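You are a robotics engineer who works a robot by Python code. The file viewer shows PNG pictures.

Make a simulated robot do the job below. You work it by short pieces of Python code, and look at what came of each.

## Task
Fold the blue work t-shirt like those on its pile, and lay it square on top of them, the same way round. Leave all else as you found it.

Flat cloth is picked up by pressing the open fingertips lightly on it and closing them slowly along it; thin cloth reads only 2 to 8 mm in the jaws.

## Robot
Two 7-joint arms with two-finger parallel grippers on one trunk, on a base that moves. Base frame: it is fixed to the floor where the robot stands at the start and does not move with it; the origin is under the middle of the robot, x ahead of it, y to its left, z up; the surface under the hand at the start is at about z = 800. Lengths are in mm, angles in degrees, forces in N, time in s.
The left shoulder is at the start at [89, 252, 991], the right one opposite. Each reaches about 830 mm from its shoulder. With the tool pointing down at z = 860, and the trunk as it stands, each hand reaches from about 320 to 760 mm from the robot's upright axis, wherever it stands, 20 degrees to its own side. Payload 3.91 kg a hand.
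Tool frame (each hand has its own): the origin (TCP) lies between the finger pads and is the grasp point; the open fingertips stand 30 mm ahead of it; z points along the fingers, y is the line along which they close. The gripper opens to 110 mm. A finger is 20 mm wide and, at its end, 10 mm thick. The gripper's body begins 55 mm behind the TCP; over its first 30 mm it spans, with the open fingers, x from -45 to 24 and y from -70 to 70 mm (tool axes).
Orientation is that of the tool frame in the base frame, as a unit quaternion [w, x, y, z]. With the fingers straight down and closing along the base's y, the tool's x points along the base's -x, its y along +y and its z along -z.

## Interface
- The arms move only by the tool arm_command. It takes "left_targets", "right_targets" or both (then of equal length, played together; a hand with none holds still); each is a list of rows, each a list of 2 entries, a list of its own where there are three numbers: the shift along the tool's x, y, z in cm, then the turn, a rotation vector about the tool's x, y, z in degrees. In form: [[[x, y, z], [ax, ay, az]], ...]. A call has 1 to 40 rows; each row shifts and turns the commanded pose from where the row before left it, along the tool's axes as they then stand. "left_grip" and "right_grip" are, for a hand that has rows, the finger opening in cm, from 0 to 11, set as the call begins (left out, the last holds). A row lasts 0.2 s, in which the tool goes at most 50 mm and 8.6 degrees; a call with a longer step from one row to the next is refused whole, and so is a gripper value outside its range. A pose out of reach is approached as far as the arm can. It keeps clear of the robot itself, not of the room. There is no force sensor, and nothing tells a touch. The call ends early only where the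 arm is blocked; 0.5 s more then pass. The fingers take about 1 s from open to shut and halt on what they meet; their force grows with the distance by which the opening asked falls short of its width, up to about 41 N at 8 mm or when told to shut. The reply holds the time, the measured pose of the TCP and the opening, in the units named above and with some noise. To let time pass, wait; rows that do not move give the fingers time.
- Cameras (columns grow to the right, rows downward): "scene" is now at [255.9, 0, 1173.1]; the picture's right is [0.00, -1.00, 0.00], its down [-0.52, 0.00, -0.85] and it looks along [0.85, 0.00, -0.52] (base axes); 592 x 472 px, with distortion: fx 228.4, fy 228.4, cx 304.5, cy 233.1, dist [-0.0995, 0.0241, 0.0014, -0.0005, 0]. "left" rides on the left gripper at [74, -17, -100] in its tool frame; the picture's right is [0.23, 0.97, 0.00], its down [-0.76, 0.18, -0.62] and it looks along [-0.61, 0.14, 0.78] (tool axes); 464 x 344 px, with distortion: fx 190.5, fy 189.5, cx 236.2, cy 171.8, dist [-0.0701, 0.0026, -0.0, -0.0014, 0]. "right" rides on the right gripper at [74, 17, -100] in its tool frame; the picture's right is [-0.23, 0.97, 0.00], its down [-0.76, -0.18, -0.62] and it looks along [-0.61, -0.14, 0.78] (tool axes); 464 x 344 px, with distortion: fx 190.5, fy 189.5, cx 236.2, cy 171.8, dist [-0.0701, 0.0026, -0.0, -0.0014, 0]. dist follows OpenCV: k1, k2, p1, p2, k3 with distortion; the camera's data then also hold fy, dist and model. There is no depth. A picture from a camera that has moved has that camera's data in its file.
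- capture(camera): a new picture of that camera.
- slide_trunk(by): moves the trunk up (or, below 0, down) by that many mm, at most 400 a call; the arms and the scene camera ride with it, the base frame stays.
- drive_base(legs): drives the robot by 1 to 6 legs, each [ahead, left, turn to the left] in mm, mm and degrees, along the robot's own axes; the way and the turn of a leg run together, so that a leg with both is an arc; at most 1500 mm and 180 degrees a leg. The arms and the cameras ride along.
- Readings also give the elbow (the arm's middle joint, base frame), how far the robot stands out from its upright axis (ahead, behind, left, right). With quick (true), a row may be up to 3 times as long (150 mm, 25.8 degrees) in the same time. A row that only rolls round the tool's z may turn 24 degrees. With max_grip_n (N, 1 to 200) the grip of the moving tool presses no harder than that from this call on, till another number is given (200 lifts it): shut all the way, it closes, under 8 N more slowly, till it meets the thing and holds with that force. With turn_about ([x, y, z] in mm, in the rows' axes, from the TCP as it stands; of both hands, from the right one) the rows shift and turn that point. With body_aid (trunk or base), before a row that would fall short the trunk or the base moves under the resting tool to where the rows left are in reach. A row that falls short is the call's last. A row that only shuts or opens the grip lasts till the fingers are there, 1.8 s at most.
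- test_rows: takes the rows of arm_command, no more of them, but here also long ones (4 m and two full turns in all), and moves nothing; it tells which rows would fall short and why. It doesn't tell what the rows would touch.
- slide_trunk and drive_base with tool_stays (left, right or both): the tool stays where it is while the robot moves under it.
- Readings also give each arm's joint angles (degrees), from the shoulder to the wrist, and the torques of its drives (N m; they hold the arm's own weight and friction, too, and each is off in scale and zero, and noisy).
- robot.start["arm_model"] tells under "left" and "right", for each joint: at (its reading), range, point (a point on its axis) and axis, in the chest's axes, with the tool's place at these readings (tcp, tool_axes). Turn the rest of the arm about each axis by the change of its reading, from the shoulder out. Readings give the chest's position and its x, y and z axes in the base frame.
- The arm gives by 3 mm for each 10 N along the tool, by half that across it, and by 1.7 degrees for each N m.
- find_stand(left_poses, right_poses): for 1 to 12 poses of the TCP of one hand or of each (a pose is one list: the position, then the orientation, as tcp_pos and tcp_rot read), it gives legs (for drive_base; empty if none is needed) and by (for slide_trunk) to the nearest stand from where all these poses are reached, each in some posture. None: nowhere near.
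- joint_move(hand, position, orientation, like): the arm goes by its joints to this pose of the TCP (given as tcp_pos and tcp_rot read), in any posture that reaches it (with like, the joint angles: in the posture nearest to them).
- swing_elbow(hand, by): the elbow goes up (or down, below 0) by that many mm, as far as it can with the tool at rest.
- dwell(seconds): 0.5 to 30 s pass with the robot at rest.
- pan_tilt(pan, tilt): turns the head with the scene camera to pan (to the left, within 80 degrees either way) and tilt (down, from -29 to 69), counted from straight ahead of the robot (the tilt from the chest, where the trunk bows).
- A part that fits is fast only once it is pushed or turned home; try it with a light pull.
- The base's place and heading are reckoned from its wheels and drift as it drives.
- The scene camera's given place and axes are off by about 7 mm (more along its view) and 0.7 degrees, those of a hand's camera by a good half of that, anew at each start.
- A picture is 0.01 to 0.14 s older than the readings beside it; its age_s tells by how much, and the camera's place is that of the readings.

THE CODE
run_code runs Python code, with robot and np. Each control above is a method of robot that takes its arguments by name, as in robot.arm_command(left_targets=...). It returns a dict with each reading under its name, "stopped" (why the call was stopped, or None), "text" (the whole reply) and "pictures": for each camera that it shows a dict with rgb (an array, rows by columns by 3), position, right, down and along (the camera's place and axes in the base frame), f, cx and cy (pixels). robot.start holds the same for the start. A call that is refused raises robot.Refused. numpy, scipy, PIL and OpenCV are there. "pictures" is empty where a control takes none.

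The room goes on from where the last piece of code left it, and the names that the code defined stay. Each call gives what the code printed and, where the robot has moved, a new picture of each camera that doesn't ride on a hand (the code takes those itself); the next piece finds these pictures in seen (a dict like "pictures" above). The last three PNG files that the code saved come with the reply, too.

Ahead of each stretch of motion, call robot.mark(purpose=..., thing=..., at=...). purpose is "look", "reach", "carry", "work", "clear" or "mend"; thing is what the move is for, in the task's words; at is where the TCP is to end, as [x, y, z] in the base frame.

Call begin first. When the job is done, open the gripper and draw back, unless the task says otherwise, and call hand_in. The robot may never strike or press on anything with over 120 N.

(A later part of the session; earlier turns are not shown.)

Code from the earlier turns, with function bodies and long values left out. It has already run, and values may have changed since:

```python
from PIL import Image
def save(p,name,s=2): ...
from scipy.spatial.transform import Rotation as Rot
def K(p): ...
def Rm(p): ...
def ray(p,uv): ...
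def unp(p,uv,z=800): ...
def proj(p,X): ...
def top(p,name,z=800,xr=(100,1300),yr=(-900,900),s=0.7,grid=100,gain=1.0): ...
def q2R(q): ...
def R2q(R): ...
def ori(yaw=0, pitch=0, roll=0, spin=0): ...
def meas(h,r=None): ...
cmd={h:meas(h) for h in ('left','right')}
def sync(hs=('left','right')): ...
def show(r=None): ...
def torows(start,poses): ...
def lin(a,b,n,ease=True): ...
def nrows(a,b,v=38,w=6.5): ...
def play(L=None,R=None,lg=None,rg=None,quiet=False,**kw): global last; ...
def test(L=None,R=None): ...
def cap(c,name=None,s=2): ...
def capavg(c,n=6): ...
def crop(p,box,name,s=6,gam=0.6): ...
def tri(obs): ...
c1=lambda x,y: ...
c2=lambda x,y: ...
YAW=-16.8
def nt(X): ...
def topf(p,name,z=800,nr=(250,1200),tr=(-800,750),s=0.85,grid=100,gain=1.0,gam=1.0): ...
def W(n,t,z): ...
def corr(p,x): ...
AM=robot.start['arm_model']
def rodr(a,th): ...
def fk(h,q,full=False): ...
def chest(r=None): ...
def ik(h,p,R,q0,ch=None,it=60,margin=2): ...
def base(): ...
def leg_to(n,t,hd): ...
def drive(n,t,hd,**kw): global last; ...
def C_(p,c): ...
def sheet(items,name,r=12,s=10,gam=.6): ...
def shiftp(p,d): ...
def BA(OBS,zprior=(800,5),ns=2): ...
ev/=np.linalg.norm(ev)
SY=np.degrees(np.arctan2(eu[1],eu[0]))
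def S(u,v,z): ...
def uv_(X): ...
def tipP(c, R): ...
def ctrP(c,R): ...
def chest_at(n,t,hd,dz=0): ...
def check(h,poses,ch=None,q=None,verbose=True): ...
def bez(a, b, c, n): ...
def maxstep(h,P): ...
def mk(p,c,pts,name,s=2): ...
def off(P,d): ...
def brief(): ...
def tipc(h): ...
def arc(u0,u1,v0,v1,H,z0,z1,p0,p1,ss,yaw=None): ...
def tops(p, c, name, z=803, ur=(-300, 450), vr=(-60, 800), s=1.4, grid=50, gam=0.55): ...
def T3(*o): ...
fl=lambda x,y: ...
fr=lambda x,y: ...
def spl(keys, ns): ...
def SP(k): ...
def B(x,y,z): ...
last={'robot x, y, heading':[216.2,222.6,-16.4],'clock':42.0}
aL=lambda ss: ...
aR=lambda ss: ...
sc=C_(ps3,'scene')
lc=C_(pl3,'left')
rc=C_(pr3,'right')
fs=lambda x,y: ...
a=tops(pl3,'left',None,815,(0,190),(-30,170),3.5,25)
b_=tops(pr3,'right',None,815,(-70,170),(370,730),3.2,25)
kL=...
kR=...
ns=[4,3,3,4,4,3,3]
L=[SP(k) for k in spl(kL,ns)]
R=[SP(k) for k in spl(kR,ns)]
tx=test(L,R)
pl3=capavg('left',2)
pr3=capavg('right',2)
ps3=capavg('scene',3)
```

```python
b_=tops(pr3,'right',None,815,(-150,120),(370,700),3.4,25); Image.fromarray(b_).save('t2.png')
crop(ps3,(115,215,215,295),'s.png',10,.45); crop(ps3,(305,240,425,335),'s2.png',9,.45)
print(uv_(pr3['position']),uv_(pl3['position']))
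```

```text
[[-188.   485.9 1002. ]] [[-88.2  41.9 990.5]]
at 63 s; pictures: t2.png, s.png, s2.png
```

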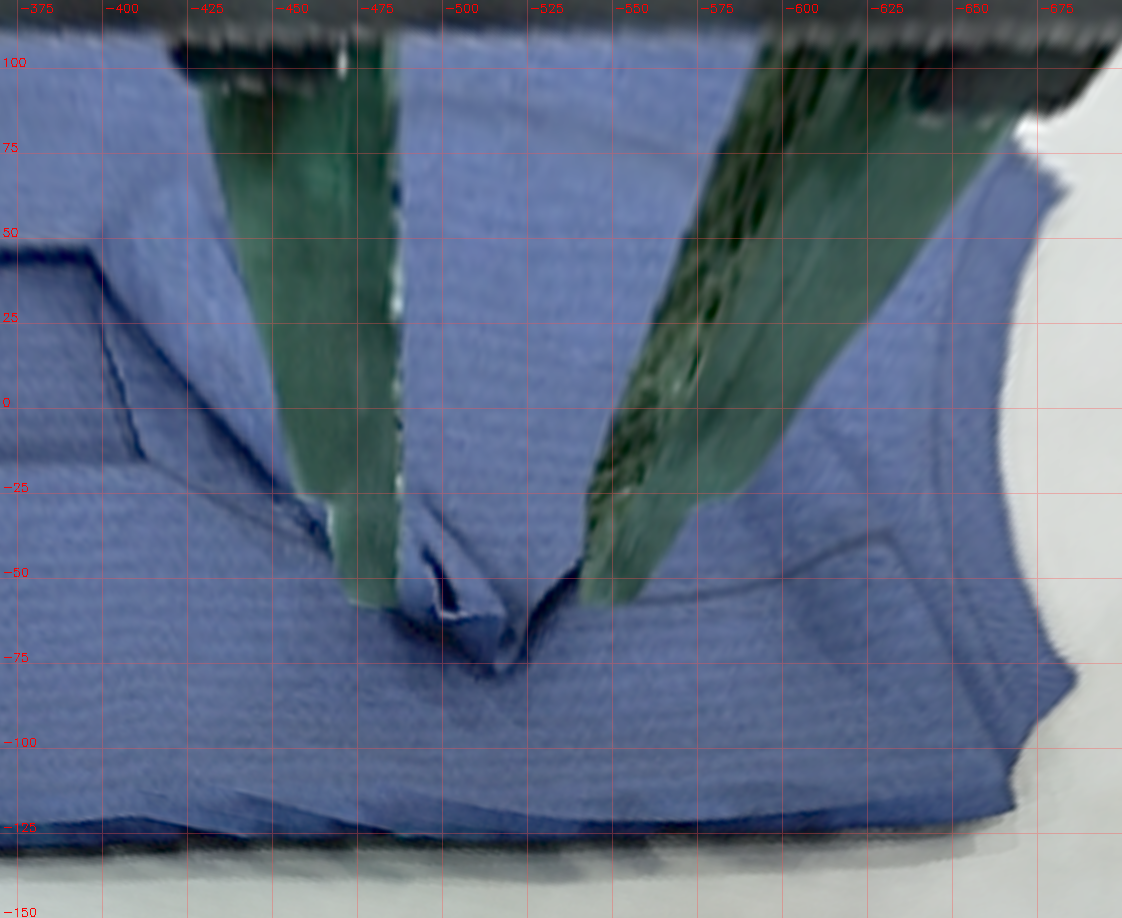

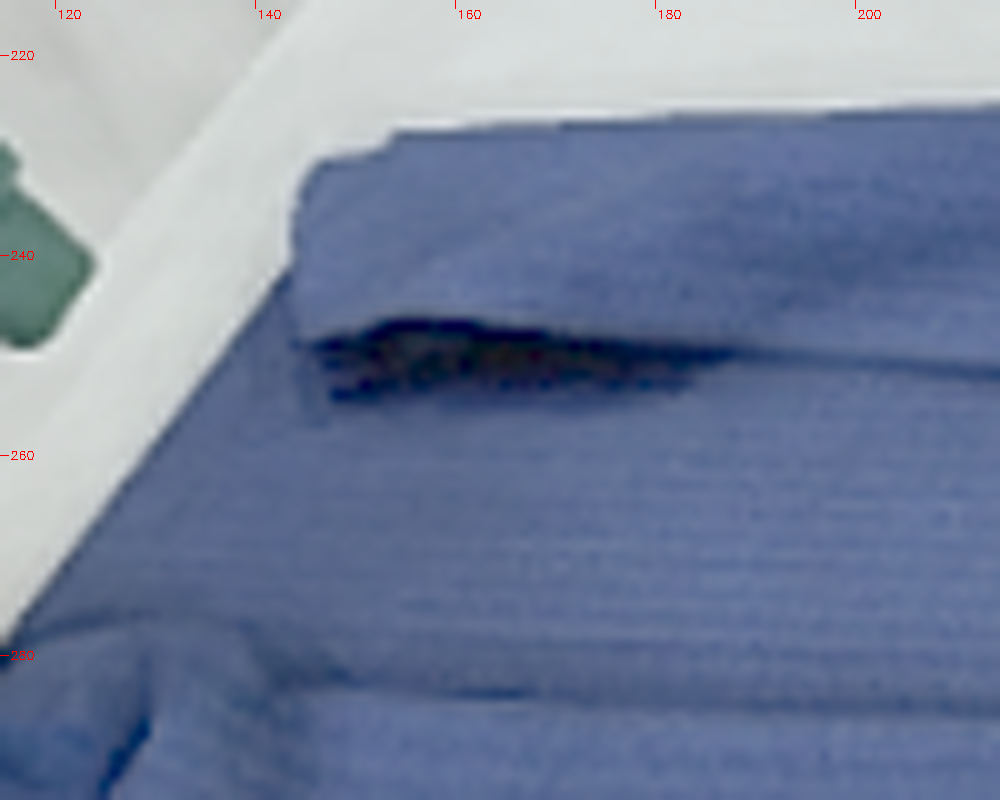

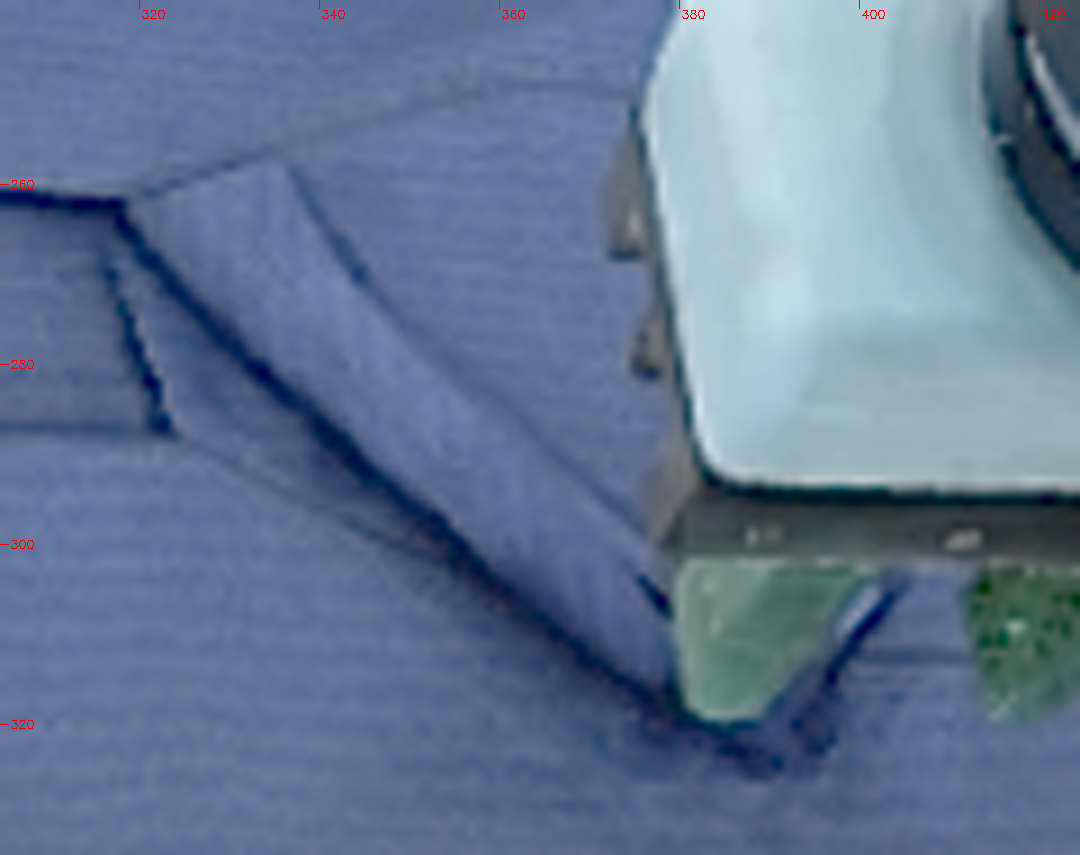

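```python
def SP2(k): return tipP(S(k[0],k[1],k[2]),ori(SY+k[4],k[3]))
kR=[(-108,505,880,8,0),(15,492,860,-15,-40),(26,486,811,-28,-50),(5,460,811,-25,-50),(-18,432,817,-5,-50),(-48,395,813,12,-50),(-55,380,880,5,-35)]
R=[SP2(k) for k in spl(kR,[7,4,3,4,3,4])]
tx=test(R=R); print(maxstep('right',R),tx)
if tx.startswith('every'):
    robot.mark(purpose="mend",thing="blue work t-shirt, turned-back far cuff",at=[float(v) for v in R[-5][0].round()])
    play(R=R,rg=5.5)
    pr3=capavg('right',2); ps3=capavg('scene',3)
    crop(pr3,(60,0,400,220),'r.png',3,.5); tops(ps3,'scene','t.png',812,(-200,250))
```

```text
(np.float64(2.6), np.float64(8.2)) every row is in reach
t 68.7 stopped None base [263.7, 180.6, -15.9] chest [336.2, 164.3, 1003.3] out [549.0, 321.0, 615.0, 353.0] trunk [-249.0, 265.0]
  left [857.8 379.7 905.7] err [-1.   0.7 -0.6] rot err 0.2 grip 11.8 q [150.4, 65.8, -101.9, 109.7, 96.3, -88.7, 40.1] elb [646.7, 636.6, 1051.9] tq [12.44, -6.11, 6.22, -2.14, -0.1, 0.0, -0.02]
  right [687.2  56.8 911.6] err [-1.1 -2.1  1. ] rot err 0.3 grip 54.9 q [149.7, 13.3, -95.6, 104.5, -72.1, 87.6, -52.5] elb [557.3, -213.9, 1118.4] tq [17.03, 1.35, 7.52, -2.43, -0.05, -0.1, 0.27]
at 69 s; pictures: scene, r.png, t.png
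```

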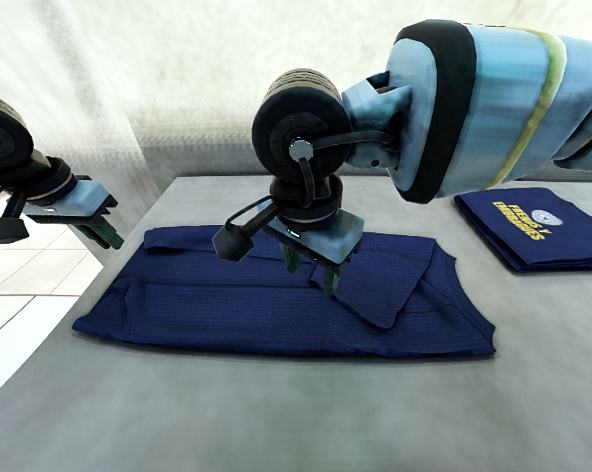

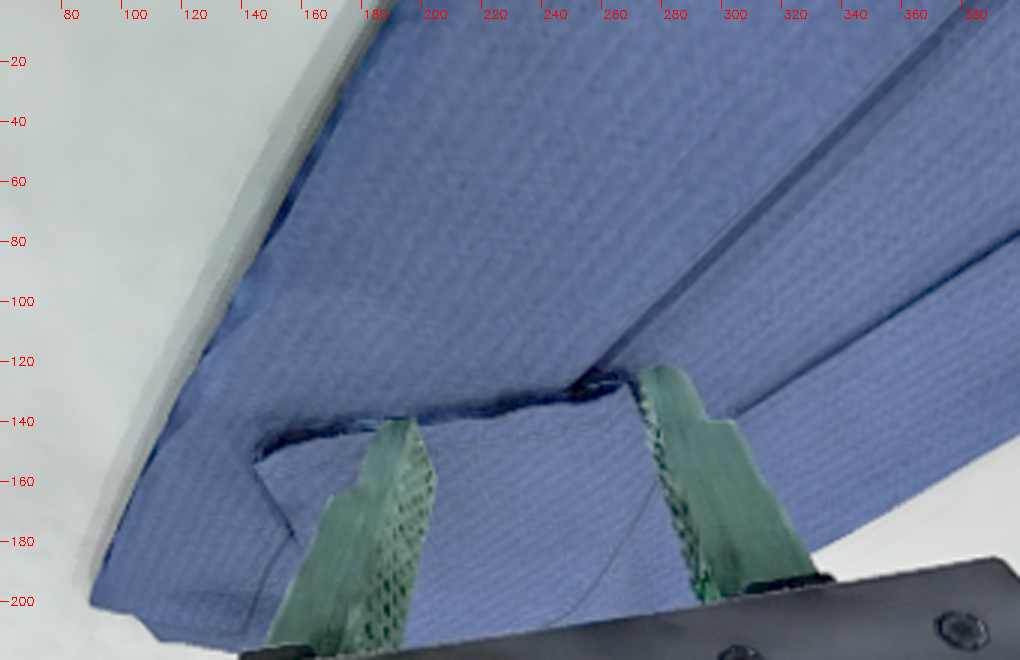

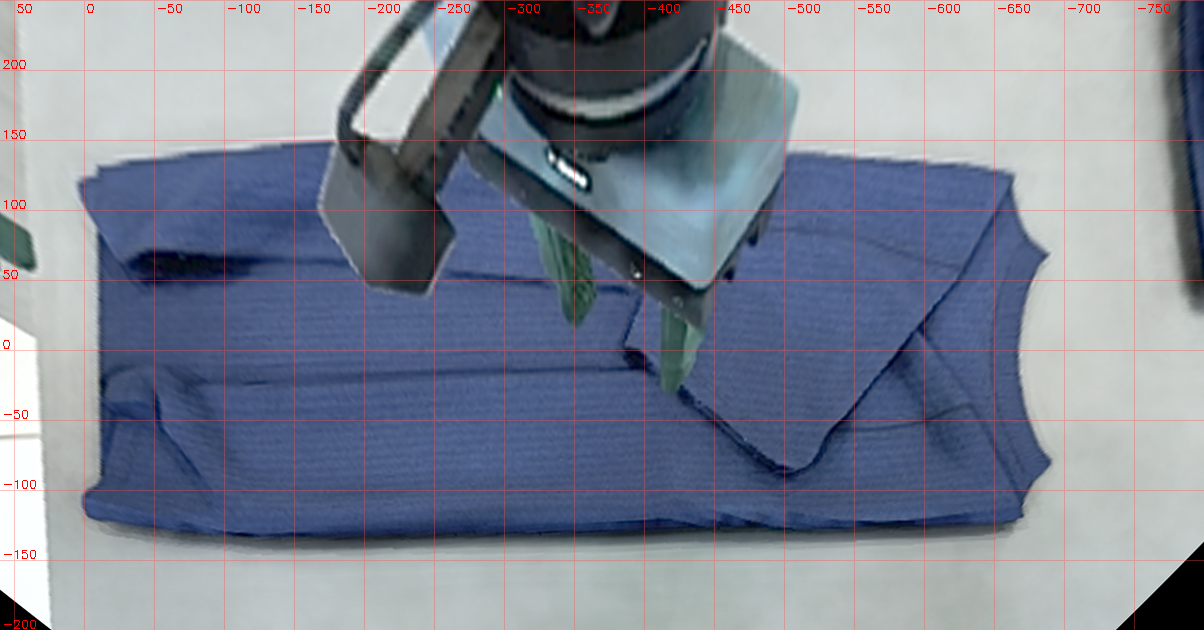

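```python
import time
def sub1(a,u,v):
    # angle about unit axis a taking u to v
    u=u-a*(a@u); v=v-a*(a@v); return np.arctan2(a@np.cross(u,v),u@v)
def sub2(a1,a2,u,v):
    # R(a1,t1) R(a2,t2) u = v
    d=a1@a2; al=(d*(a2@u)-a1@v)/(d*d-1); be=(d*(a1@v)-a2@u)/(d*d-1); cr=np.cross(a1,a2)
    g2=(u@u-al*al-be*be-2*al*be*d)/(cr@cr)
    if g2<0: return []
    return [(sub1(a1,c,v),sub1(a2,u,c)) for c in (al*a1+be*a2+s*np.sqrt(g2)*cr for s in (1,-1))]
GE={}
for h in ('left','right'):
    m=AM[h]; A=np.array(m['axis']); A/=np.linalg.norm(A,axis=1)[:,None]; P=np.array(m['point']); M0=np.array(m['tool_axes']).T
    GE[h]=dict(A=A,S=P[1],E=P[3],W=P[5],M0=M0,at=np.array(m['at']),rg=np.array(m['range']),d=M0.T@(P[5]-np.array(m['tcp'])))
    g=GE[h]; g['l1']=np.linalg.norm(g['E']-g['S']); g['l2']=np.linalg.norm(g['W']-g['E']); print(h,g['l1'],g['l2'],g['d'].round(1),np.degrees(np.arccos((g['E']-g['S'])@(g['W']-g['E'])/g['l1']/g['l2'])))
def aik(h,p,R,ch,psis=np.arange(-90,271,10)):
    g=GE[h]; c,C=ch; A=g['A']; M=C.T@R.as_matrix(); Wp=C.T@(np.array(p)-c)+M@g['d']; D=Wp-g['S']; L=np.linalg.norm(D)
    u=g['W']-g['E']; v=g['S']-g['E']; t0=sub1(A[3],u,v); up=u-A[3]*(A[3]@u); vp=v-A[3]*(A[3]@v)
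    cs=(up@up+vp@vp-(L*L-(A[3]@(u-v))**2))/(2*np.linalg.norm(up)*np.linalg.norm(vp))
    if abs(cs)>1: return []
    out=[]; wrap=lambda x:(x+180)%360-180
    for t4 in (t0+np.arccos(cs),t0-np.arccos(cs)):
        q4=wrap(g['at'][3]+np.degrees(t4))
        if not g['rg'][3,0]<=q4<=g['rg'][3,1]: continue
        R4=rodr(A[3],t4); W4=g['E']+R4@u-g['S']; e0=g['E']-g['S']
        x0=W4/np.linalg.norm(W4); y0=e0-x0*(x0@e0); y0/=np.linalg.norm(y0); F0=np.c_[x0,y0,np.cross(x0,y0)]
        x=D/L; zu=C.T@np.array([0,0,1.]); yu=zu-x*(x@zu); yu/=np.linalg.norm(yu); yo=np.cross(yu,x)*(1 if h=='left' else -1)
        for ps in psis:
            y=np.cos(np.radians(ps))*yo+np.sin(np.radians(ps))*yu; Rs=np.c_[x,y,np.cross(x,y)]@F0.T
            for t1,t2 in sub2(A[0],A[1],A[2],Rs@A[2]):
                R12=rodr(A[0],t1)@rodr(A[1],t2); t3=sub1(A[2],A[3],R12.T@Rs@A[3]); qs=wrap(g['at'][:3]+np.degrees([t1,t2,t3]))
                if (qs<g['rg'][:3,0]).any() or (qs>g['rg'][:3,1]).any(): continue
                Rw=(Rs@R4).T@M@g['M0'].T
                for t5,t6 in sub2(A[4],A[5],A[6],Rw@A[6]):
                    R56=rodr(A[4],t5)@rodr(A[5],t6); t7=sub1(A[6],A[5],R56.T@Rw@A[5]); q=np.r_[qs,q4,wrap(g['at'][4:]+np.degrees([t5,t6,t7]))]
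                    mg=np.minimum(q-g['rg'][:,0],g['rg'][:,1]-q); 
                    if mg.min()>=0: out.append((mg.min(),ps,q,C@(g['S']+Rs@e0)+c,C@Wp+c))
    return out
t0=time.time()
for h in ('left','right'):
    s=aik(h,*meas(h),chest()); print(h,len(s),last[h+'_joint angles']); 
    for o in s[::3]: print(round(o[0]),o[1],o[2].round(),o[3].round())
print(time.time()-t0)
```

```text
left 334.1803854208083 308.6958535516796 [  -0.    0. -190.] 98.34058301804767
right 334.14431014159135 308.6501741454231 [ 1.0e-01  0.0e+00 -1.9e+02] 110.61899258856681
left 22 [150.4, 65.8, -101.9, 109.7, 96.3, -88.7, 40.1]
8 -20 [ 112.   62.  -54.  110.   85. -107.   40.] [670. 624. 966.]
17 -10 [ 129.   66.  -75.  110.  -90.   98. -139.] [ 660.  636. 1006.]
22 0 [148.  66. -99. 110.  96. -90.  40.] [ 650.  640. 1047.]
25 0 [ -32.  114.   81.  110.  -84.   90. -140.] [ 650.  640. 1047.]
30 10 [-15. 117.  59. 110. 101. -81.  39.] [ 640.  636. 1088.]
25 20 [  -2.  122.   42.  110.  -73.   73. -143.] [ 629.  625. 1128.]
12 40 [ 11. 135.  20. 110. 121. -58.  30.] [ 610.  584. 1199.]
4 50 [  14.  143.   12.  110.  -50.   51. -156.] [ 602.  554. 1228.]
right 12 [149.7, 13.3, -95.6, 104.5, -72.1, 87.6, -52.5]
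5 -10 [ 128.   11.  -73.  105.   92. -110.  132.] [ 589. -211. 1011.]
13 0 [136.  13. -81. 105. -82. 102. -49.] [ 581. -218. 1051.]
19 20 [151.  13. -98. 105. 109. -86. 127.] [ 557. -212. 1129.]
11 30 [ 159.   12. -106.  105.  -65.   78.  -56.] [ 542. -199. 1165.]
0.07537984848022461
at 69 s; pictures: none, as the robot has not moved
```

```python
def segd(a,b,c,d):
    s=np.linspace(0,1,9); P=a+np.outer(s,b-a); Q=c+np.outer(s,d-c); return np.linalg.norm(P[:,None]-Q[None],axis=2).min()
def caps(h,pose,o,ch):
    p,R=pose; Sh=ch[1]@GE[h]['S']+ch[0]; E,Wr=o[3],o[4]
    return [(Sh,E,65),(E,Wr,58),(Wr,p+R.apply([0,0,-110]),50),(p+R.apply([-10,-45,-72]),p+R.apply([-10,45,-72]),36),(p+R.apply([0,0,-55]),p+R.apply([0,0,25]),22),(p+R.apply([74,0,-100]),p+R.apply([50,0,-130]),26)]
def sols(h,pose,ch,branch=None,psis=np.arange(-10,71,10)):
    s=[o for o in aik(h,*pose,ch,psis) if o[2][2]<0 and o[3][2]>900]
    if branch: s=[o for o in s if o[2][5]*branch>0]
    return s
def both(PL,PR,ch,bl=-1,br=None):
    sl=sols('left',PL,ch,bl)
    if not sl: return (-99,'L')
    sr=sols('right',PR,ch,br)
    if not sr: return (-99,'R')
    best=(-98,None)
    for a in sl:
        ca=caps('left',PL,a,ch)
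        for b in sr:
            if min(a[0],b[0])<best[0]: continue
            cb=caps('right',PR,b,ch); d=min(segd(x[0],x[1],y[0],y[1])-x[2]-y[2] for x in ca[1:] for y in cb[1:])
            sc=min(a[0],b[0],d/2)
            if sc>best[0]: best=(round(sc,1),round(d),a[2].round(),b[2].round())
    return best
PY=-12.1
t0=time.time()
for beta,gam in ((60,0),(60,20),(45,0),(45,20)):
    res=[]
    for hd in (0,10,20,30,40):
        for t in (-480,-560,-640,-720):
            ch=chest_at(210,t,YAW+hd)
            PL=ctrP(W(773,-480,855),ori(PY+90-gam,beta)); PR=ctrP(W(976,-461,855),ori(PY-90-gam,-beta))
            r=both(PL,PR,ch); res.append((hd,t,r))
    print(beta,gam,[(a,b,r[0] if r[0]>-99 else r[1]) for a,b,r in res])
print(time.time()-t0)
```

```text
60 0 [(0, -480, 'L'), (0, -560, 'L'), (0, -640, 'R'), (0, -720, 'R'), (10, -480, 'L'), (10, -560, 'L'), (10, -640, 'L'), (10, -720, 'R'), (20, -480, 'L'), (20, -560, 'L'), (20, -640, 'L'), (20, -720, 'L'), (30, -480, 'L'), (30, -560, 'L'), (30, -640, 'L'), (30, -720, 'L'), (40, -480, 'L'), (40, -560, 'L'), (40, -640, 'L'), (40, -720, 'L')]
60 20 [(0, -480, 'L'), (0, -560, 'R'), (0, -640, 'R'), (0, -720, 'R'), (10, -480, 'L'), (10, -560, 'L'), (10, -640, np.float64(-8.0)), (10, -720, 'R'), (20, -480, 'L'), (20, -560, 'L'), (20, -640, 'L'), (20, -720, np.float64(6.9)), (30, -480, 'L'), (30, -560, 'L'), (30, -640, 'L'), (30, -720, 'L'), (40, -480, 'L'), (40, -560, 'L'), (40, -640, 'L'), (40, -720, 'L')]
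45 0 [(0, -480, 'L'), (0, -560, 'R'), (0, -640, 'R'), (0, -720, 'R'), (10, -480, 'L'), (10, -560, 'L'), (10, -640, 'R'), (10, -720, 'R'), (20, -480, 'L'), (20, -560, 'L'), (20, -640, 'L'), (20, -720, 'R'), (30, -480, 'L'), (30, -560, 'L'), (30, -640, 'L'), (30, -720, 'L'), (40, -480, 'L'), (40, -560, 'L'), (40, -640, 'L'), (40, -720, 'L')]
45 20 [(0, -480, 'R'), (0, -560, 'R'), (0, -640, 'R'), (0, -720, 'R'), (10, -480, 'L'), (10, -560, np.float64(-11.1)), (10, -640, 'R'), (10, -720, 'R'), (20, -480, 'L'), (20, -560, 'L'), (20, -640, np.float64(4.2)), (20, -720, np.float64(-4.4)), (30, -480, 'L'), (30, -560, 'L'), (30, -640, 'L'), (30, -720, np.float64(1.8)), (40, -480, 'L'), (40, -560, 'L'), (40, -640, 'L'), (40, -720, 'L')]
0.6497383117675781
at 69 s; pictures: none, as the robot has not moved
```

```python
def oriS(pitch=0,lean=0,yaw=0): return ori(SY+yaw,pitch,lean)
ch1=chest_at(150,410,-16.5); ch2=chest_at(175,90,-16.5)
def hemarc(ss,u,p0,p1,l1,H=205,v0=56,v1=590,z1=838,u1=None):
    out=[]
    for s in ss:
        a=np.pi*s; v=v0+(v1-v0)*(0.5*(1-np.cos(a))*0.5+0.5*s); z=806+(z1-806)*s+H*np.sin(a)
        uu=u if u1 is None else u+(u1-u)*s
        out.append(ctrP(S(uu,v,z),oriS(p0+(p1-p0)*np.sin(a),l1*s**1.5)))
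    return out
for s in (0,.25,.5):
    print('A',s,both(hemarc([s],92,0,15,15)[0],hemarc([s],-86,12,25,50)[0],ch1,-1,1))
for s in (.5,.75,1):
    print('B',s,both(hemarc([s],92,0,15,15)[0],hemarc([s],-86,12,25,50)[0],ch2,-1,1))
for l in (10,20,30,40,50):
    for t in (90,0,-100):
        s=sols('left',ctrP(S(92,590,838),oriS(10,l)),chest_at(175,t,-16.5),-1); print(l,t,[(int(o[1]),int(o[0])) for o in s])
```

```text
A 0 (np.float64(7.9), 17, array([124.,  22., -79.,  67.,  84., -99.,  41.]), array([ 129.,  -15.,  -87.,   76., -100.,   93.,  -86.]))
A 0.25 (np.float64(16.1), 32, array([ 152.,    8., -102.,   62.,  107.,  -90.,   49.]), array([148.,   7., -82., 102., -88.,  93., -83.]))
A 0.5 (-99, 'L')
B 0.5 (np.float64(4.7), 9, array([159.,  32., -98.,  80., 101., -98.,  45.]), array([ 147.,  -17.,  -68.,   79., -101.,   96.,  -85.]))
B 0.75 (np.float64(15.6), 48, array([154.,   8., -99.,  69., 104., -98.,  56.]), array([132.,  19., -65., 122., -98.,  83., -80.]))
B 1 (np.float64(5.8), 57, array([ 132.,  -17.,  -87.,   38.,   82., -107.,   51.]), array([ 163.,   45., -135.,  136.,  -92.,   10.,  -96.]))
10 90 [(-10, 10), (0, 15), (10, 16), (20, 15), (30, 13), (40, 11), (50, 9), (60, 6), (70, 2)]
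10 0 [(-10, 8), (0, 15), (10, 21), (20, 26), (30, 20), (40, 15), (50, 10), (60, 6), (70, 1)]
10 -100 [(-10, 9), (0, 16), (10, 23), (20, 23), (30, 16), (40, 10), (50, 5), (60, 1)]
20 90 [(-10, 3), (0, 7), (10, 8), (20, 7), (30, 6), (40, 4), (50, 2)]
20 0 [(-10, 0), (0, 6), (10, 12), (20, 18), (30, 22), (40, 17), (50, 13), (60, 8), (70, 3)]
20 -100 [(-10, 0), (0, 7), (10, 14), (20, 21), (30, 19), (40, 13), (50, 8), (60, 3)]
30 90 []
30 0 [(10, 4), (20, 10), (30, 15), (40, 14), (50, 11), (60, 8), (70, 3)]
30 -100 [(10, 5), (20, 12), (30, 19), (40, 16), (50, 11), (60, 6)]
40 90 []
40 0 [(20, 2), (30, 7), (40, 8), (50, 6), (60, 2)]
40 -100 [(20, 4), (30, 10), (40, 17), (50, 15), (60, 7)]
50 90 []
50 0 [(40, 2), (50, 0)]
50 -100 [(30, 2), (40, 8), (50, 14), (60, 7)]
at 69 s; pictures: none, as the robot has not moved
```

```python
gL=tipP(S(92,36,803),oriS(0)); gR=tipP(S(-92,36,803),oriS(12))
robot.mark(purpose="reach",thing="blue work t-shirt, hem",at=[float(v) for v in gL[0].round()])
drive(150,410,-16.5); sync()
ps4=capavg('scene',2); tops(ps4,'scene','t.png',806,(-200,250))
hL=off(gL,[0,0,32]); hR=off(gR,[0,0,32])
L=bez(cmd['left'],hL,hL[0]+[0,0,45]-ev*30,10); R=bez(cmd['right'],hR,hR[0]+[0,0,45]+ev*40,10)
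print(maxstep('left',L),maxstep('right',R),test(L+[gL],R+[gR]))
```

```text
leg [-48.6, 161.4, -0.6] took 2.299999999999997 base nt [[146.3 410.3   0. ]] -16.7
t 71.0 stopped None base [258.6, 350.5, -16.7] chest [330.9, 327.2, 1002.1] out [549.0, 321.0, 615.0, 352.0] trunk [-249.0, 265.0]
  left [854.5 539.5 905.9] err [-1.9 -1.1 -0.4] rot err 0.4 grip 11.8 q [150.4, 65.8, -101.8, 109.7, 96.4, -88.7, 40.1] elb [646.0, 799.6, 1050.0] tq [12.5, -6.67, 6.14, -1.98, -0.02, 0.02, -0.02]
  right [682.9 217.8 912.5] err [ 1.4 -5.1  1.9] rot err 0.2 grip 54.9 q [149.6, 13.3, -95.6, 104.5, -72.1, 87.6, -52.4] elb [553.2, -52.9, 1116.7] tq [16.83, 1.71, 7.77, -2.07, -0.02, -0.11, 0.25]
(np.float64(3.5), np.float64(1.3)) (np.float64(3.0), np.float64(4.9)) right hand would fall short: row 6, 7, 8, 9, 10 (row 6: the arm would meet the robot's body; short by 23.0 mm and 5.0 degrees; no clear posture reaches the last pose from here; it does with the base 71.0 mm ahead and 71.0 to the left; it does with the tool turned by [14.0, -5.0, 3.0] degrees about the base axes; with body_aid the robot looks for a place from which the rows are in reach)
at 71 s; pictures: scene, t.png
```

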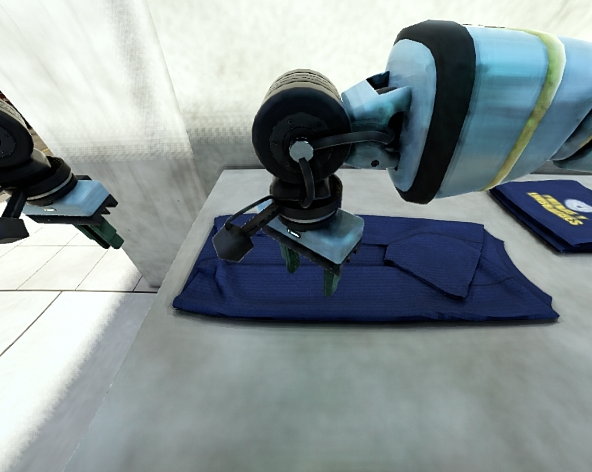

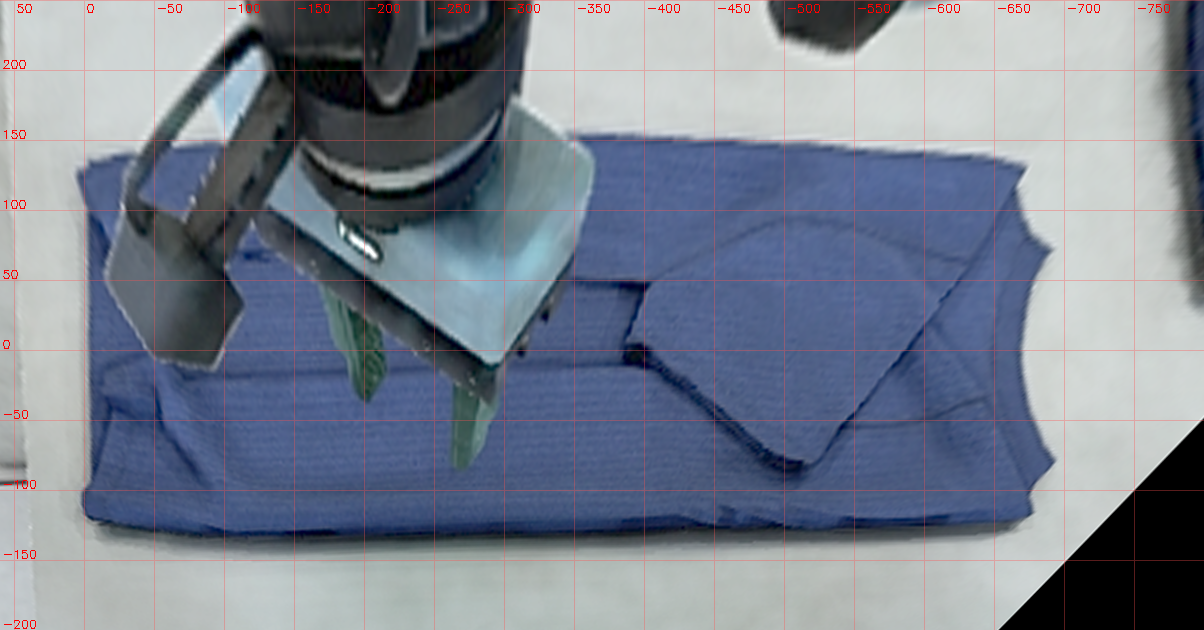

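```python
def virt(P,n,t,hd):
    # a pose meant for the stand (n,t,hd), as it would lie from where the robot stands now
    b=base(); Rz=Rot.from_euler('z',b[2]-hd,degrees=True)
    return (Rz.apply(P[0]-W(n,t,0))+[b[0],b[1],0],Rz*P[1])
def short(tx): return tx[:170]
for pr_ in (12,0,-10):
    gR=tipP(S(-92,36,803),oriS(pr_)); hR=off(gR,[0,0,32]); R=bez(cmd['right'],hR,hR[0]+[0,0,45]+ev*40,10)
    print(pr_,short(test(R=R+[gR]))); print('   both',short(test(L+[gL],R+[gR])))
for stand in ((146,470,-16.7),(146,530,-16.7),(110,470,-16.7),(146,410,-5)):
  for pr_ in (12,0):
    a=virt(gL,*stand); b_=virt(tipP(S(-92,36,803),oriS(pr_)),*stand)
    print(stand,pr_,short(test(lin(cmd['left'],a,8),lin(cmd['right'],b_,8))))
```

```text
12 right hand would fall short: row 6, 7, 8, 9, 10 (row 6: the arm would meet the robot's body; short by 23.0 mm and 5.0 degrees; no clear posture reaches the last pose from
   both right hand would fall short: row 6, 7, 8, 9, 10 (row 6: the arm would meet the robot's body; short by 23.0 mm and 5.0 degrees; no clear posture reaches the last pose from
0 right hand would fall short: row 6, 7, 8, 9, 10 (row 6: the arm would meet the robot's body; short by 21.0 mm and 4.0 degrees; no clear posture reaches the last pose from
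   both right hand would fall short: row 6, 7, 8, 9, 10 (row 6: the arm would meet the robot's body; short by 21.0 mm and 4.0 degrees; no clear posture reaches the last pose from
-10 right hand would fall short: row 6, 7, 8, 9, 10 (row 6: the arm would meet the robot's body; short by 20.0 mm and 4.0 degrees; no clear posture reaches the last pose from
   both right hand would fall short: row 6, 7, 8, 9, 10 (row 6: the arm would meet the robot's body; short by 20.0 mm and 4.0 degrees; no clear posture reaches the last pose from
(146, 470, -16.7) 12 every row is in reach
(146, 470, -16.7) 0 every row is in reach
(146, 530, -16.7) 12 every row is in reach
(146, 530, -16.7) 0 every row is in reach
(110, 470, -16.7) 12 every row is in reach
(110, 470, -16.7) 0 every row is in reach
(146, 410, -5) 12 every row is in reach
(146, 410, -5) 0 left hand would fall short: row 8 (row 8: the arm would meet the other arm; short by 10.0 mm and 0.0 degrees; another posture of the arm reaches the last pose; with body_
at 71 s; pictures: scene
```

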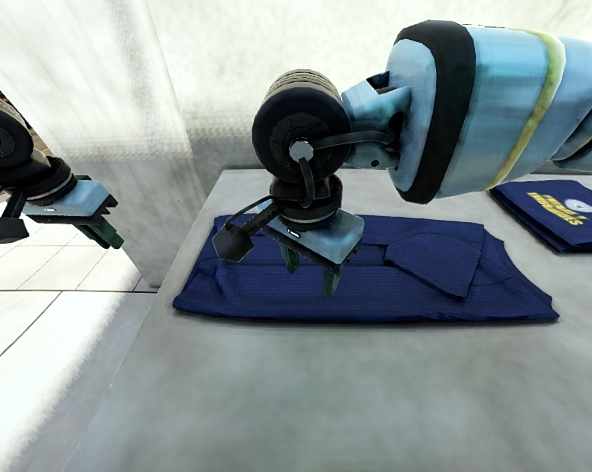

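```python
A_=(146,485,-16.7); Bs=(146-23,485-504,-16.7)
gR=tipP(S(-92,36,803),oriS(12))
def HP(u,v,z,p,l): return ctrP(S(u,v,z),oriS(p,l))
for pl1,ll,lr in ((15,20,45),(20,30,45),(25,35,55)):
    Ls=[virt(gL,*A_),virt(HP(92,88,915,15,0),*A_),virt(HP(92,590,838,pl1,ll),*Bs)]
    Rs=[virt(gR,*A_),virt(HP(-88,88,915,18,0),*A_),virt(HP(-88,590,838,15,lr),*Bs)]
    Lp=lin(cmd['left'],Ls[0],8)+lin(Ls[0],Ls[1],4)+lin(Ls[1],Ls[2],8); Rp=lin(cmd['right'],Rs[0],8)+lin(Rs[0],Rs[1],4)+lin(Rs[1],Rs[2],8)
    print(pl1,ll,lr,test(Lp,Rp)[:400])
```

```text
15 20 45 every row is in reach
20 30 45 every row is in reach
25 35 55 every row is in reach
at 71 s; pictures: scene
```

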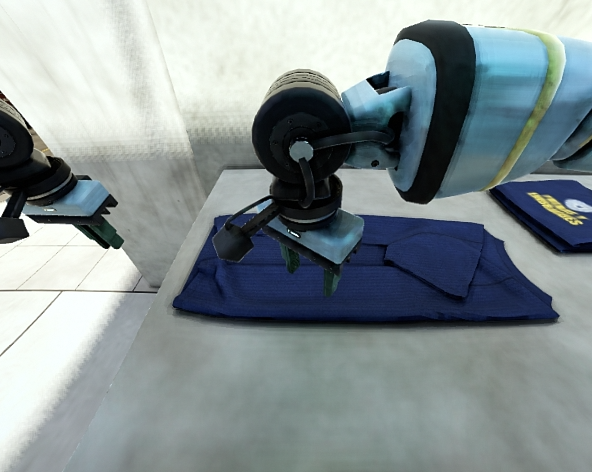

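```python
drive(142,485,-16.7); sync()
hL=off(gL,[0,0,32]); hR=off(gR,[0,0,32])
L=bez(cmd['left'],hL,hL[0]+[0,0,45]-ev*30,11); R=bez(cmd['right'],hR,hR[0]+[0,0,45]+ev*30,11)
tx=test(L+[gL],R+[gR]); print(maxstep('left',L),maxstep('right',R),tx)
if tx.startswith('every'):
    play(L,R,4.2,4.2)
    pl3=cap('left'); pr3=cap('right')
    a=tops(pl3,'left',None,806,(0,180),(-50,130),3.3,25); b_=tops(pr3,'right',None,806,(-180,0),(-50,130),3.3,25)
    Image.fromarray(np.hstack([a,b_])).save('t1.png'); save(pl3,'l.png'); save(pr3,'r.png')
```

```text
leg [-4.1, 74.7, 0.0] took 4.099999999999994 base nt [[144.8 470.    0. ]] -16.4
t 75.1 stopped stopped in leg 1: the robot was blocked (the scanner: something stands in the base's way); the commanded pose is now the measured one base [274.5, 408.1, -16.4] chest [345.1, 388.0, 1003.0] out [550.0, 321.0, 615.0, 353.0] trunk [-249.0, 265.0]
  left [868.1 599.8 905.6] err [-1.3 -0.4 -0.3] rot err 0.2 grip 11.8 q [150.4, 65.8, -101.8, 109.7, 96.4, -88.7, 40.1] elb [660.7, 860.7, 1050.3] tq [12.23, -6.04, 6.07, -2.07, -0.1, 0.04, 0.02]
  right [697.6 279.8 910.7] err [-1.9  2.2 -1.8] rot err 0.1 grip 54.9 q [149.6, 13.2, -95.6, 104.5, -72.1, 87.6, -52.4] elb [565.8, 10.2, 1120.7] tq [17.41, 1.88, 8.01, -2.48, -0.07, -0.1, 0.25]
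(np.float64(4.0), np.float64(1.2)) (np.float64(1.9), np.float64(4.5)) every row is in reach
t 77.8 stopped None base [274.5, 408.1, -16.4] chest [345.0, 387.2, 1004.0] out [707.0, 321.0, 387.0, 315.0] trunk [-249.0, 265.0]
  left [937.9 338.8 863.3] err [ 0.3 -0.9 -1.7] rot err 0.2 grip 41.5 q [137.4, 15.6, -100.2, 60.3, 102.8, -89.1, 40.7] elb [760.8, 591.0, 1049.1] tq [20.43, 1.21, 5.33, -1.82, -0.03, 0.01, 0.06]
  right [766.6 399.8 863.7] err [-0.7  0.3 -2.7] rot err 0.4 grip 42.0 q [142.6, -8.5, -97.1, 82.8, -84.5, 83.3, -86.5] elb [610.3, 128.6, 1078.6] tq [17.51, 3.84, 8.22, -1.73, -0.26, -0.26, 0.28]
at 78 s; pictures: scene, t1.png, l.png, r.png
```

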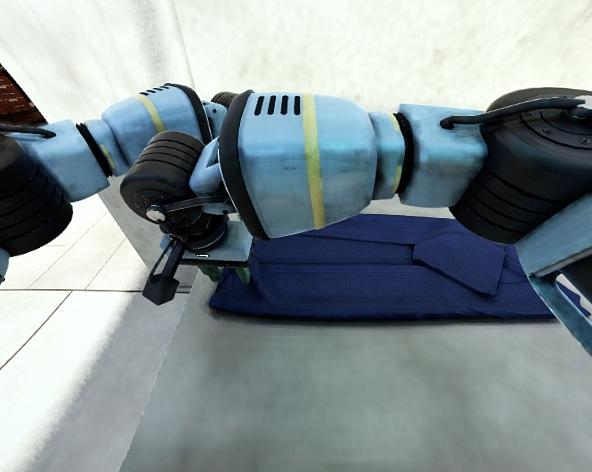

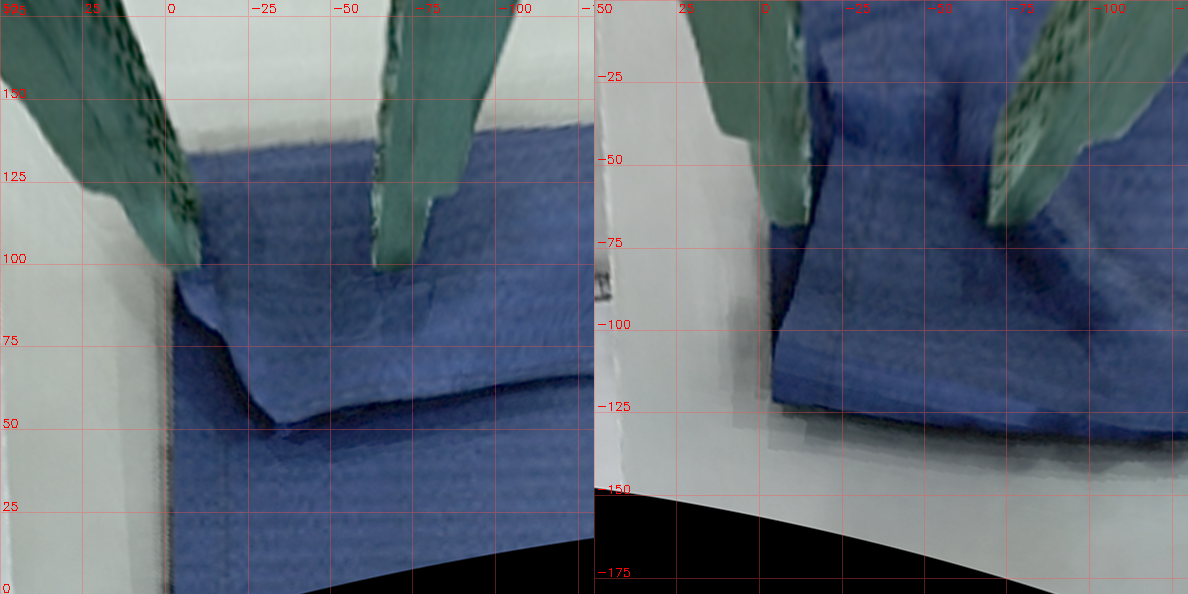

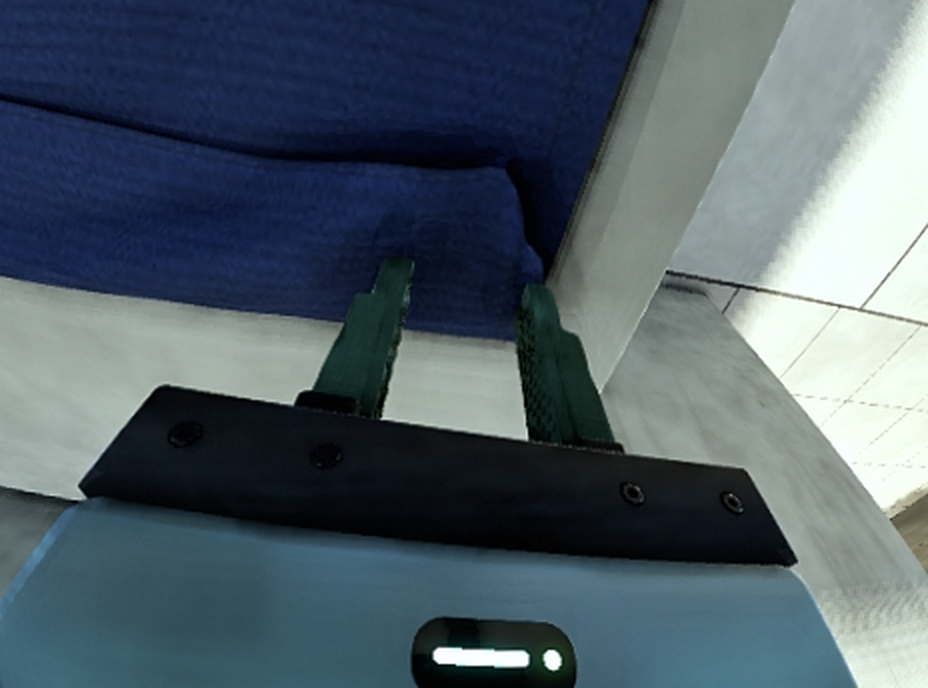

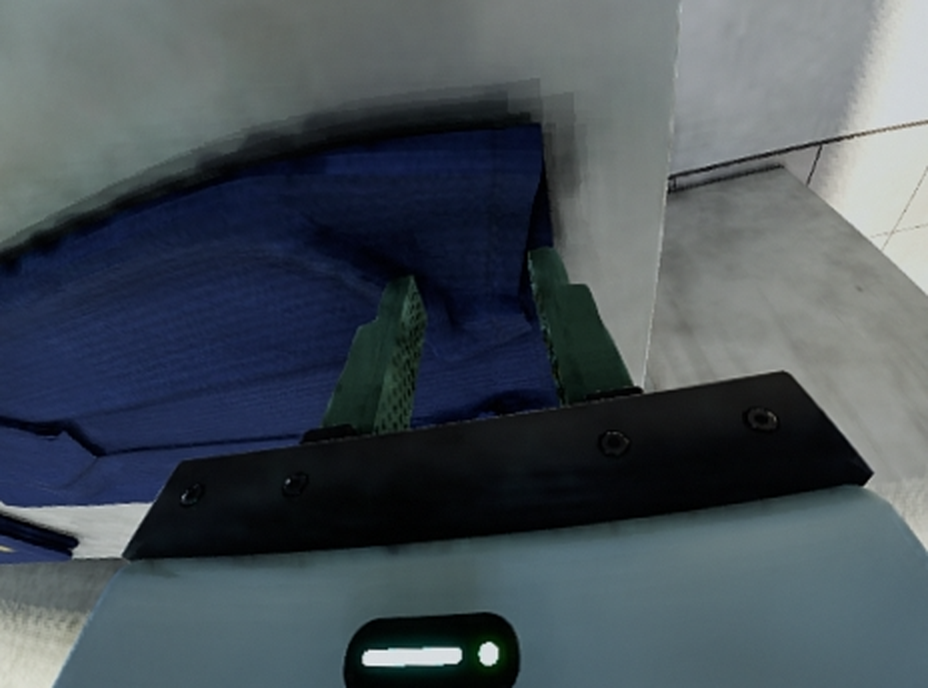

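```python
gL=tipP(S(96,38,803),oriS(0)); gR=tipP(S(-99,38,803),oriS(12))
play([off(gL,[0,0,18]),off(gL,[0,0,7]),off(gL,[0,0,1]),off(gL,[0,0,-2])],[off(gR,[0,0,18]),off(gR,[0,0,7]),off(gR,[0,0,1]),off(gR,[0,0,-2])],quiet=True); brief()
print(gL[0][2],gR[0][2])
pl3=cap('left'); pr3=cap('right')
crop(pl3,(130,40,350,210),'l.png',3,.5); crop(pr3,(130,40,350,210),'r.png',3,.5)
```

```text
t 79.0 | left z 833.8 err [1.  1.2 2.8] grip 41.5 tq [16.3, -0.25, 4.03, -1.67, 0.17, -0.14] | right z 835.8 err [-0.3  2.1  3.4] grip 42.0 tq [15.63, 2.54, 6.28, -0.38, 0.33, 0.02]
833.0 834.4235449301918
at 79 s; pictures: scene, l.png, r.png
```

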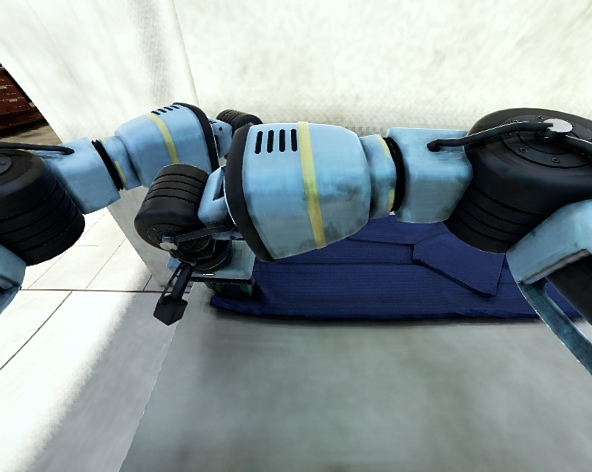

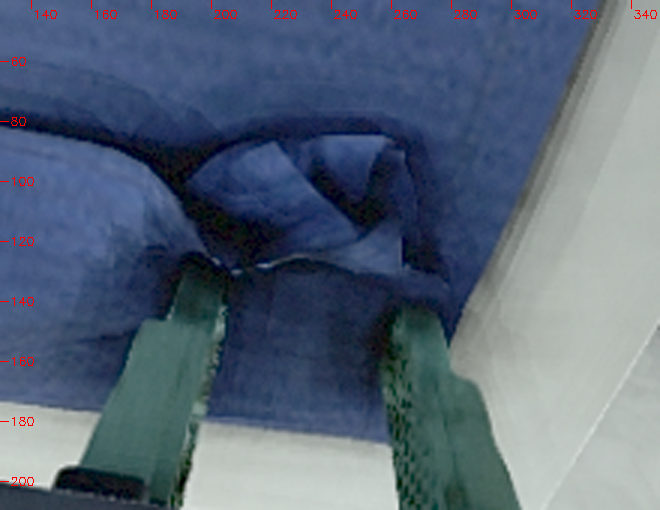

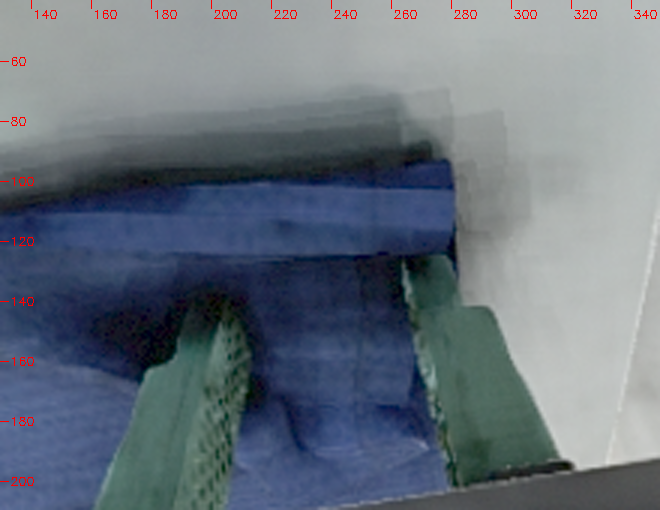

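```python
robot.mark(purpose="work",thing="blue work t-shirt, pinch the hem",at=[float(v) for v in gL[0].round()])
for g in (29,16,0):
    sh=min(16,(42-g)/2*0.9); k=1 if g else 3
    play([off(gL,ev*sh+[0,0,-2])]*k,[off(gR,ev*sh+[0,0,-1.5])]*k,g/10,g/10,quiet=True); brief()
pl3=cap('left'); pr3=cap('right')
crop(pl3,(130,40,350,210),'l.png',3,.5); crop(pr3,(130,40,350,210),'r.png',3,.5)
```

```text
t 80.2 | left z 833.9 err [0.9 1.6 2.9] grip 29.0 tq [16.73, -0.58, 3.75, -0.87, 0.23, 0.13] | right z 835.4 err [0.2 1.3 2.5] grip 27.0 tq [15.75, 2.35, 5.27, -0.89, 0.19, 0.16]
t 81.0 | left z 833.6 err [-0.3  0.8  2.6] grip 15.3 tq [16.91, -0.08, 3.71, -1.22, 0.2, -0.02] | right z 835.7 err [-0.1  2.4  2.8] grip 14.7 tq [16.7, 2.91, 6.37, -1.11, 0.0, -0.08]
t 81.7 | left z 834.8 err [-0.3  2.1  3.8] grip 6.0 tq [16.44, -1.94, 4.29, -1.64, 0.35, 0.11] | right z 834.8 err [-0.9  2.2  1.9] grip 6.6 tq [15.88, 2.97, 5.58, -1.03, 0.18, 0.16]
at 82 s; pictures: scene, l.png, r.png
```

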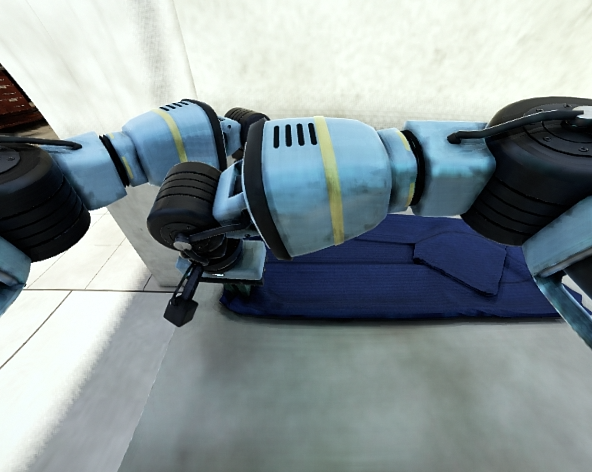

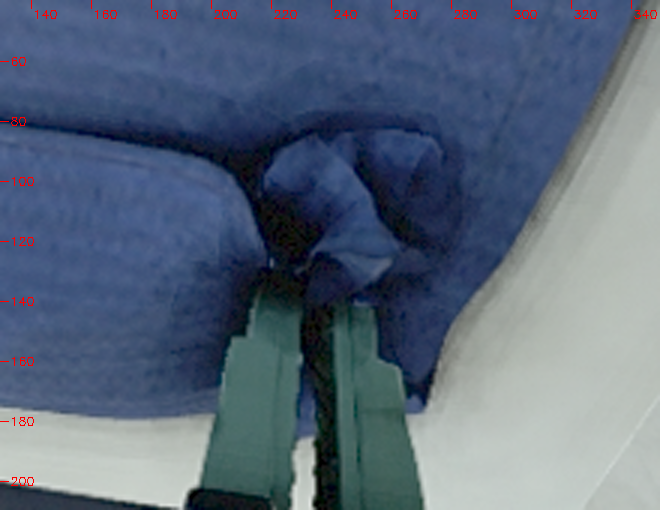

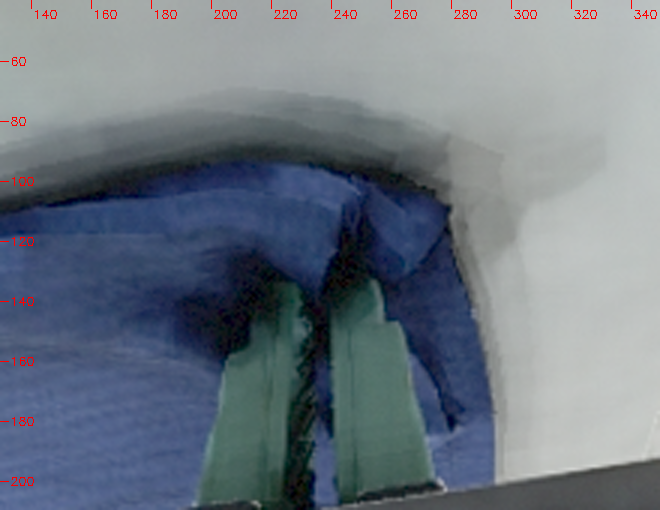

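```python
print(tipc('left'),tipc('right'))
robot.mark(purpose="work",thing="blue work t-shirt, fold the hem up to the collar",at=[float(v) for v in S(95,590,865).round()])
tL=HP(98,92,915,12,0); tR=HP(-97,92,915,18,0)
L=bez(cmd['left'],tL,cmd['left'][0]+[0,0,70]+ev*8,7); R=bez(cmd['right'],tR,cmd['right'][0]+[0,0,70]+ev*8,7)
tx=test(L,R); print(tx)
if tx.startswith('every'):
    play(L,R)
    pl3=cap('left'); pr3=cap('right'); ps3=cap('scene')
    crop(pl3,(0,0,464,230),'l.png',2,.5); crop(pr3,(0,0,464,230),'r.png',2,.5); crop(ps3,(150,180,592,360),'s.png',3,.5)
```

```text
[ 95.3  52.1 804.8] [-90.8  52.1 805.4]
every row is in reach
t 83.6 stopped None base [274.5, 408.1, -16.4] chest [346.0, 387.8, 1001.7] out [684.0, 321.0, 368.0, 310.0] trunk [-249.0, 265.0]
  left [919.6 287.1 944.7] err [0.8 0.2 0.4] rot err 0.3 grip 2.2 q [145.6, 12.5, -98.0, 65.5, 99.4, -86.8, 49.6] elb [745.2, 573.8, 1097.5] tq [19.65, 1.68, 5.2, -2.77, -0.13, 0.08, -0.01]
  right [730.6 352.5 943.2] err [-1.4 -0.1 -0.3] rot err 0.3 grip 3.7 q [152.3, 1.2, -92.2, 97.0, -82.1, 88.0, -81.7] elb [582.4, 78.2, 1137.7] tq [16.26, 3.55, 8.45, -3.18, -0.13, -0.2, 0.15]
at 84 s; pictures: scene, l.png, r.png, s.png
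```

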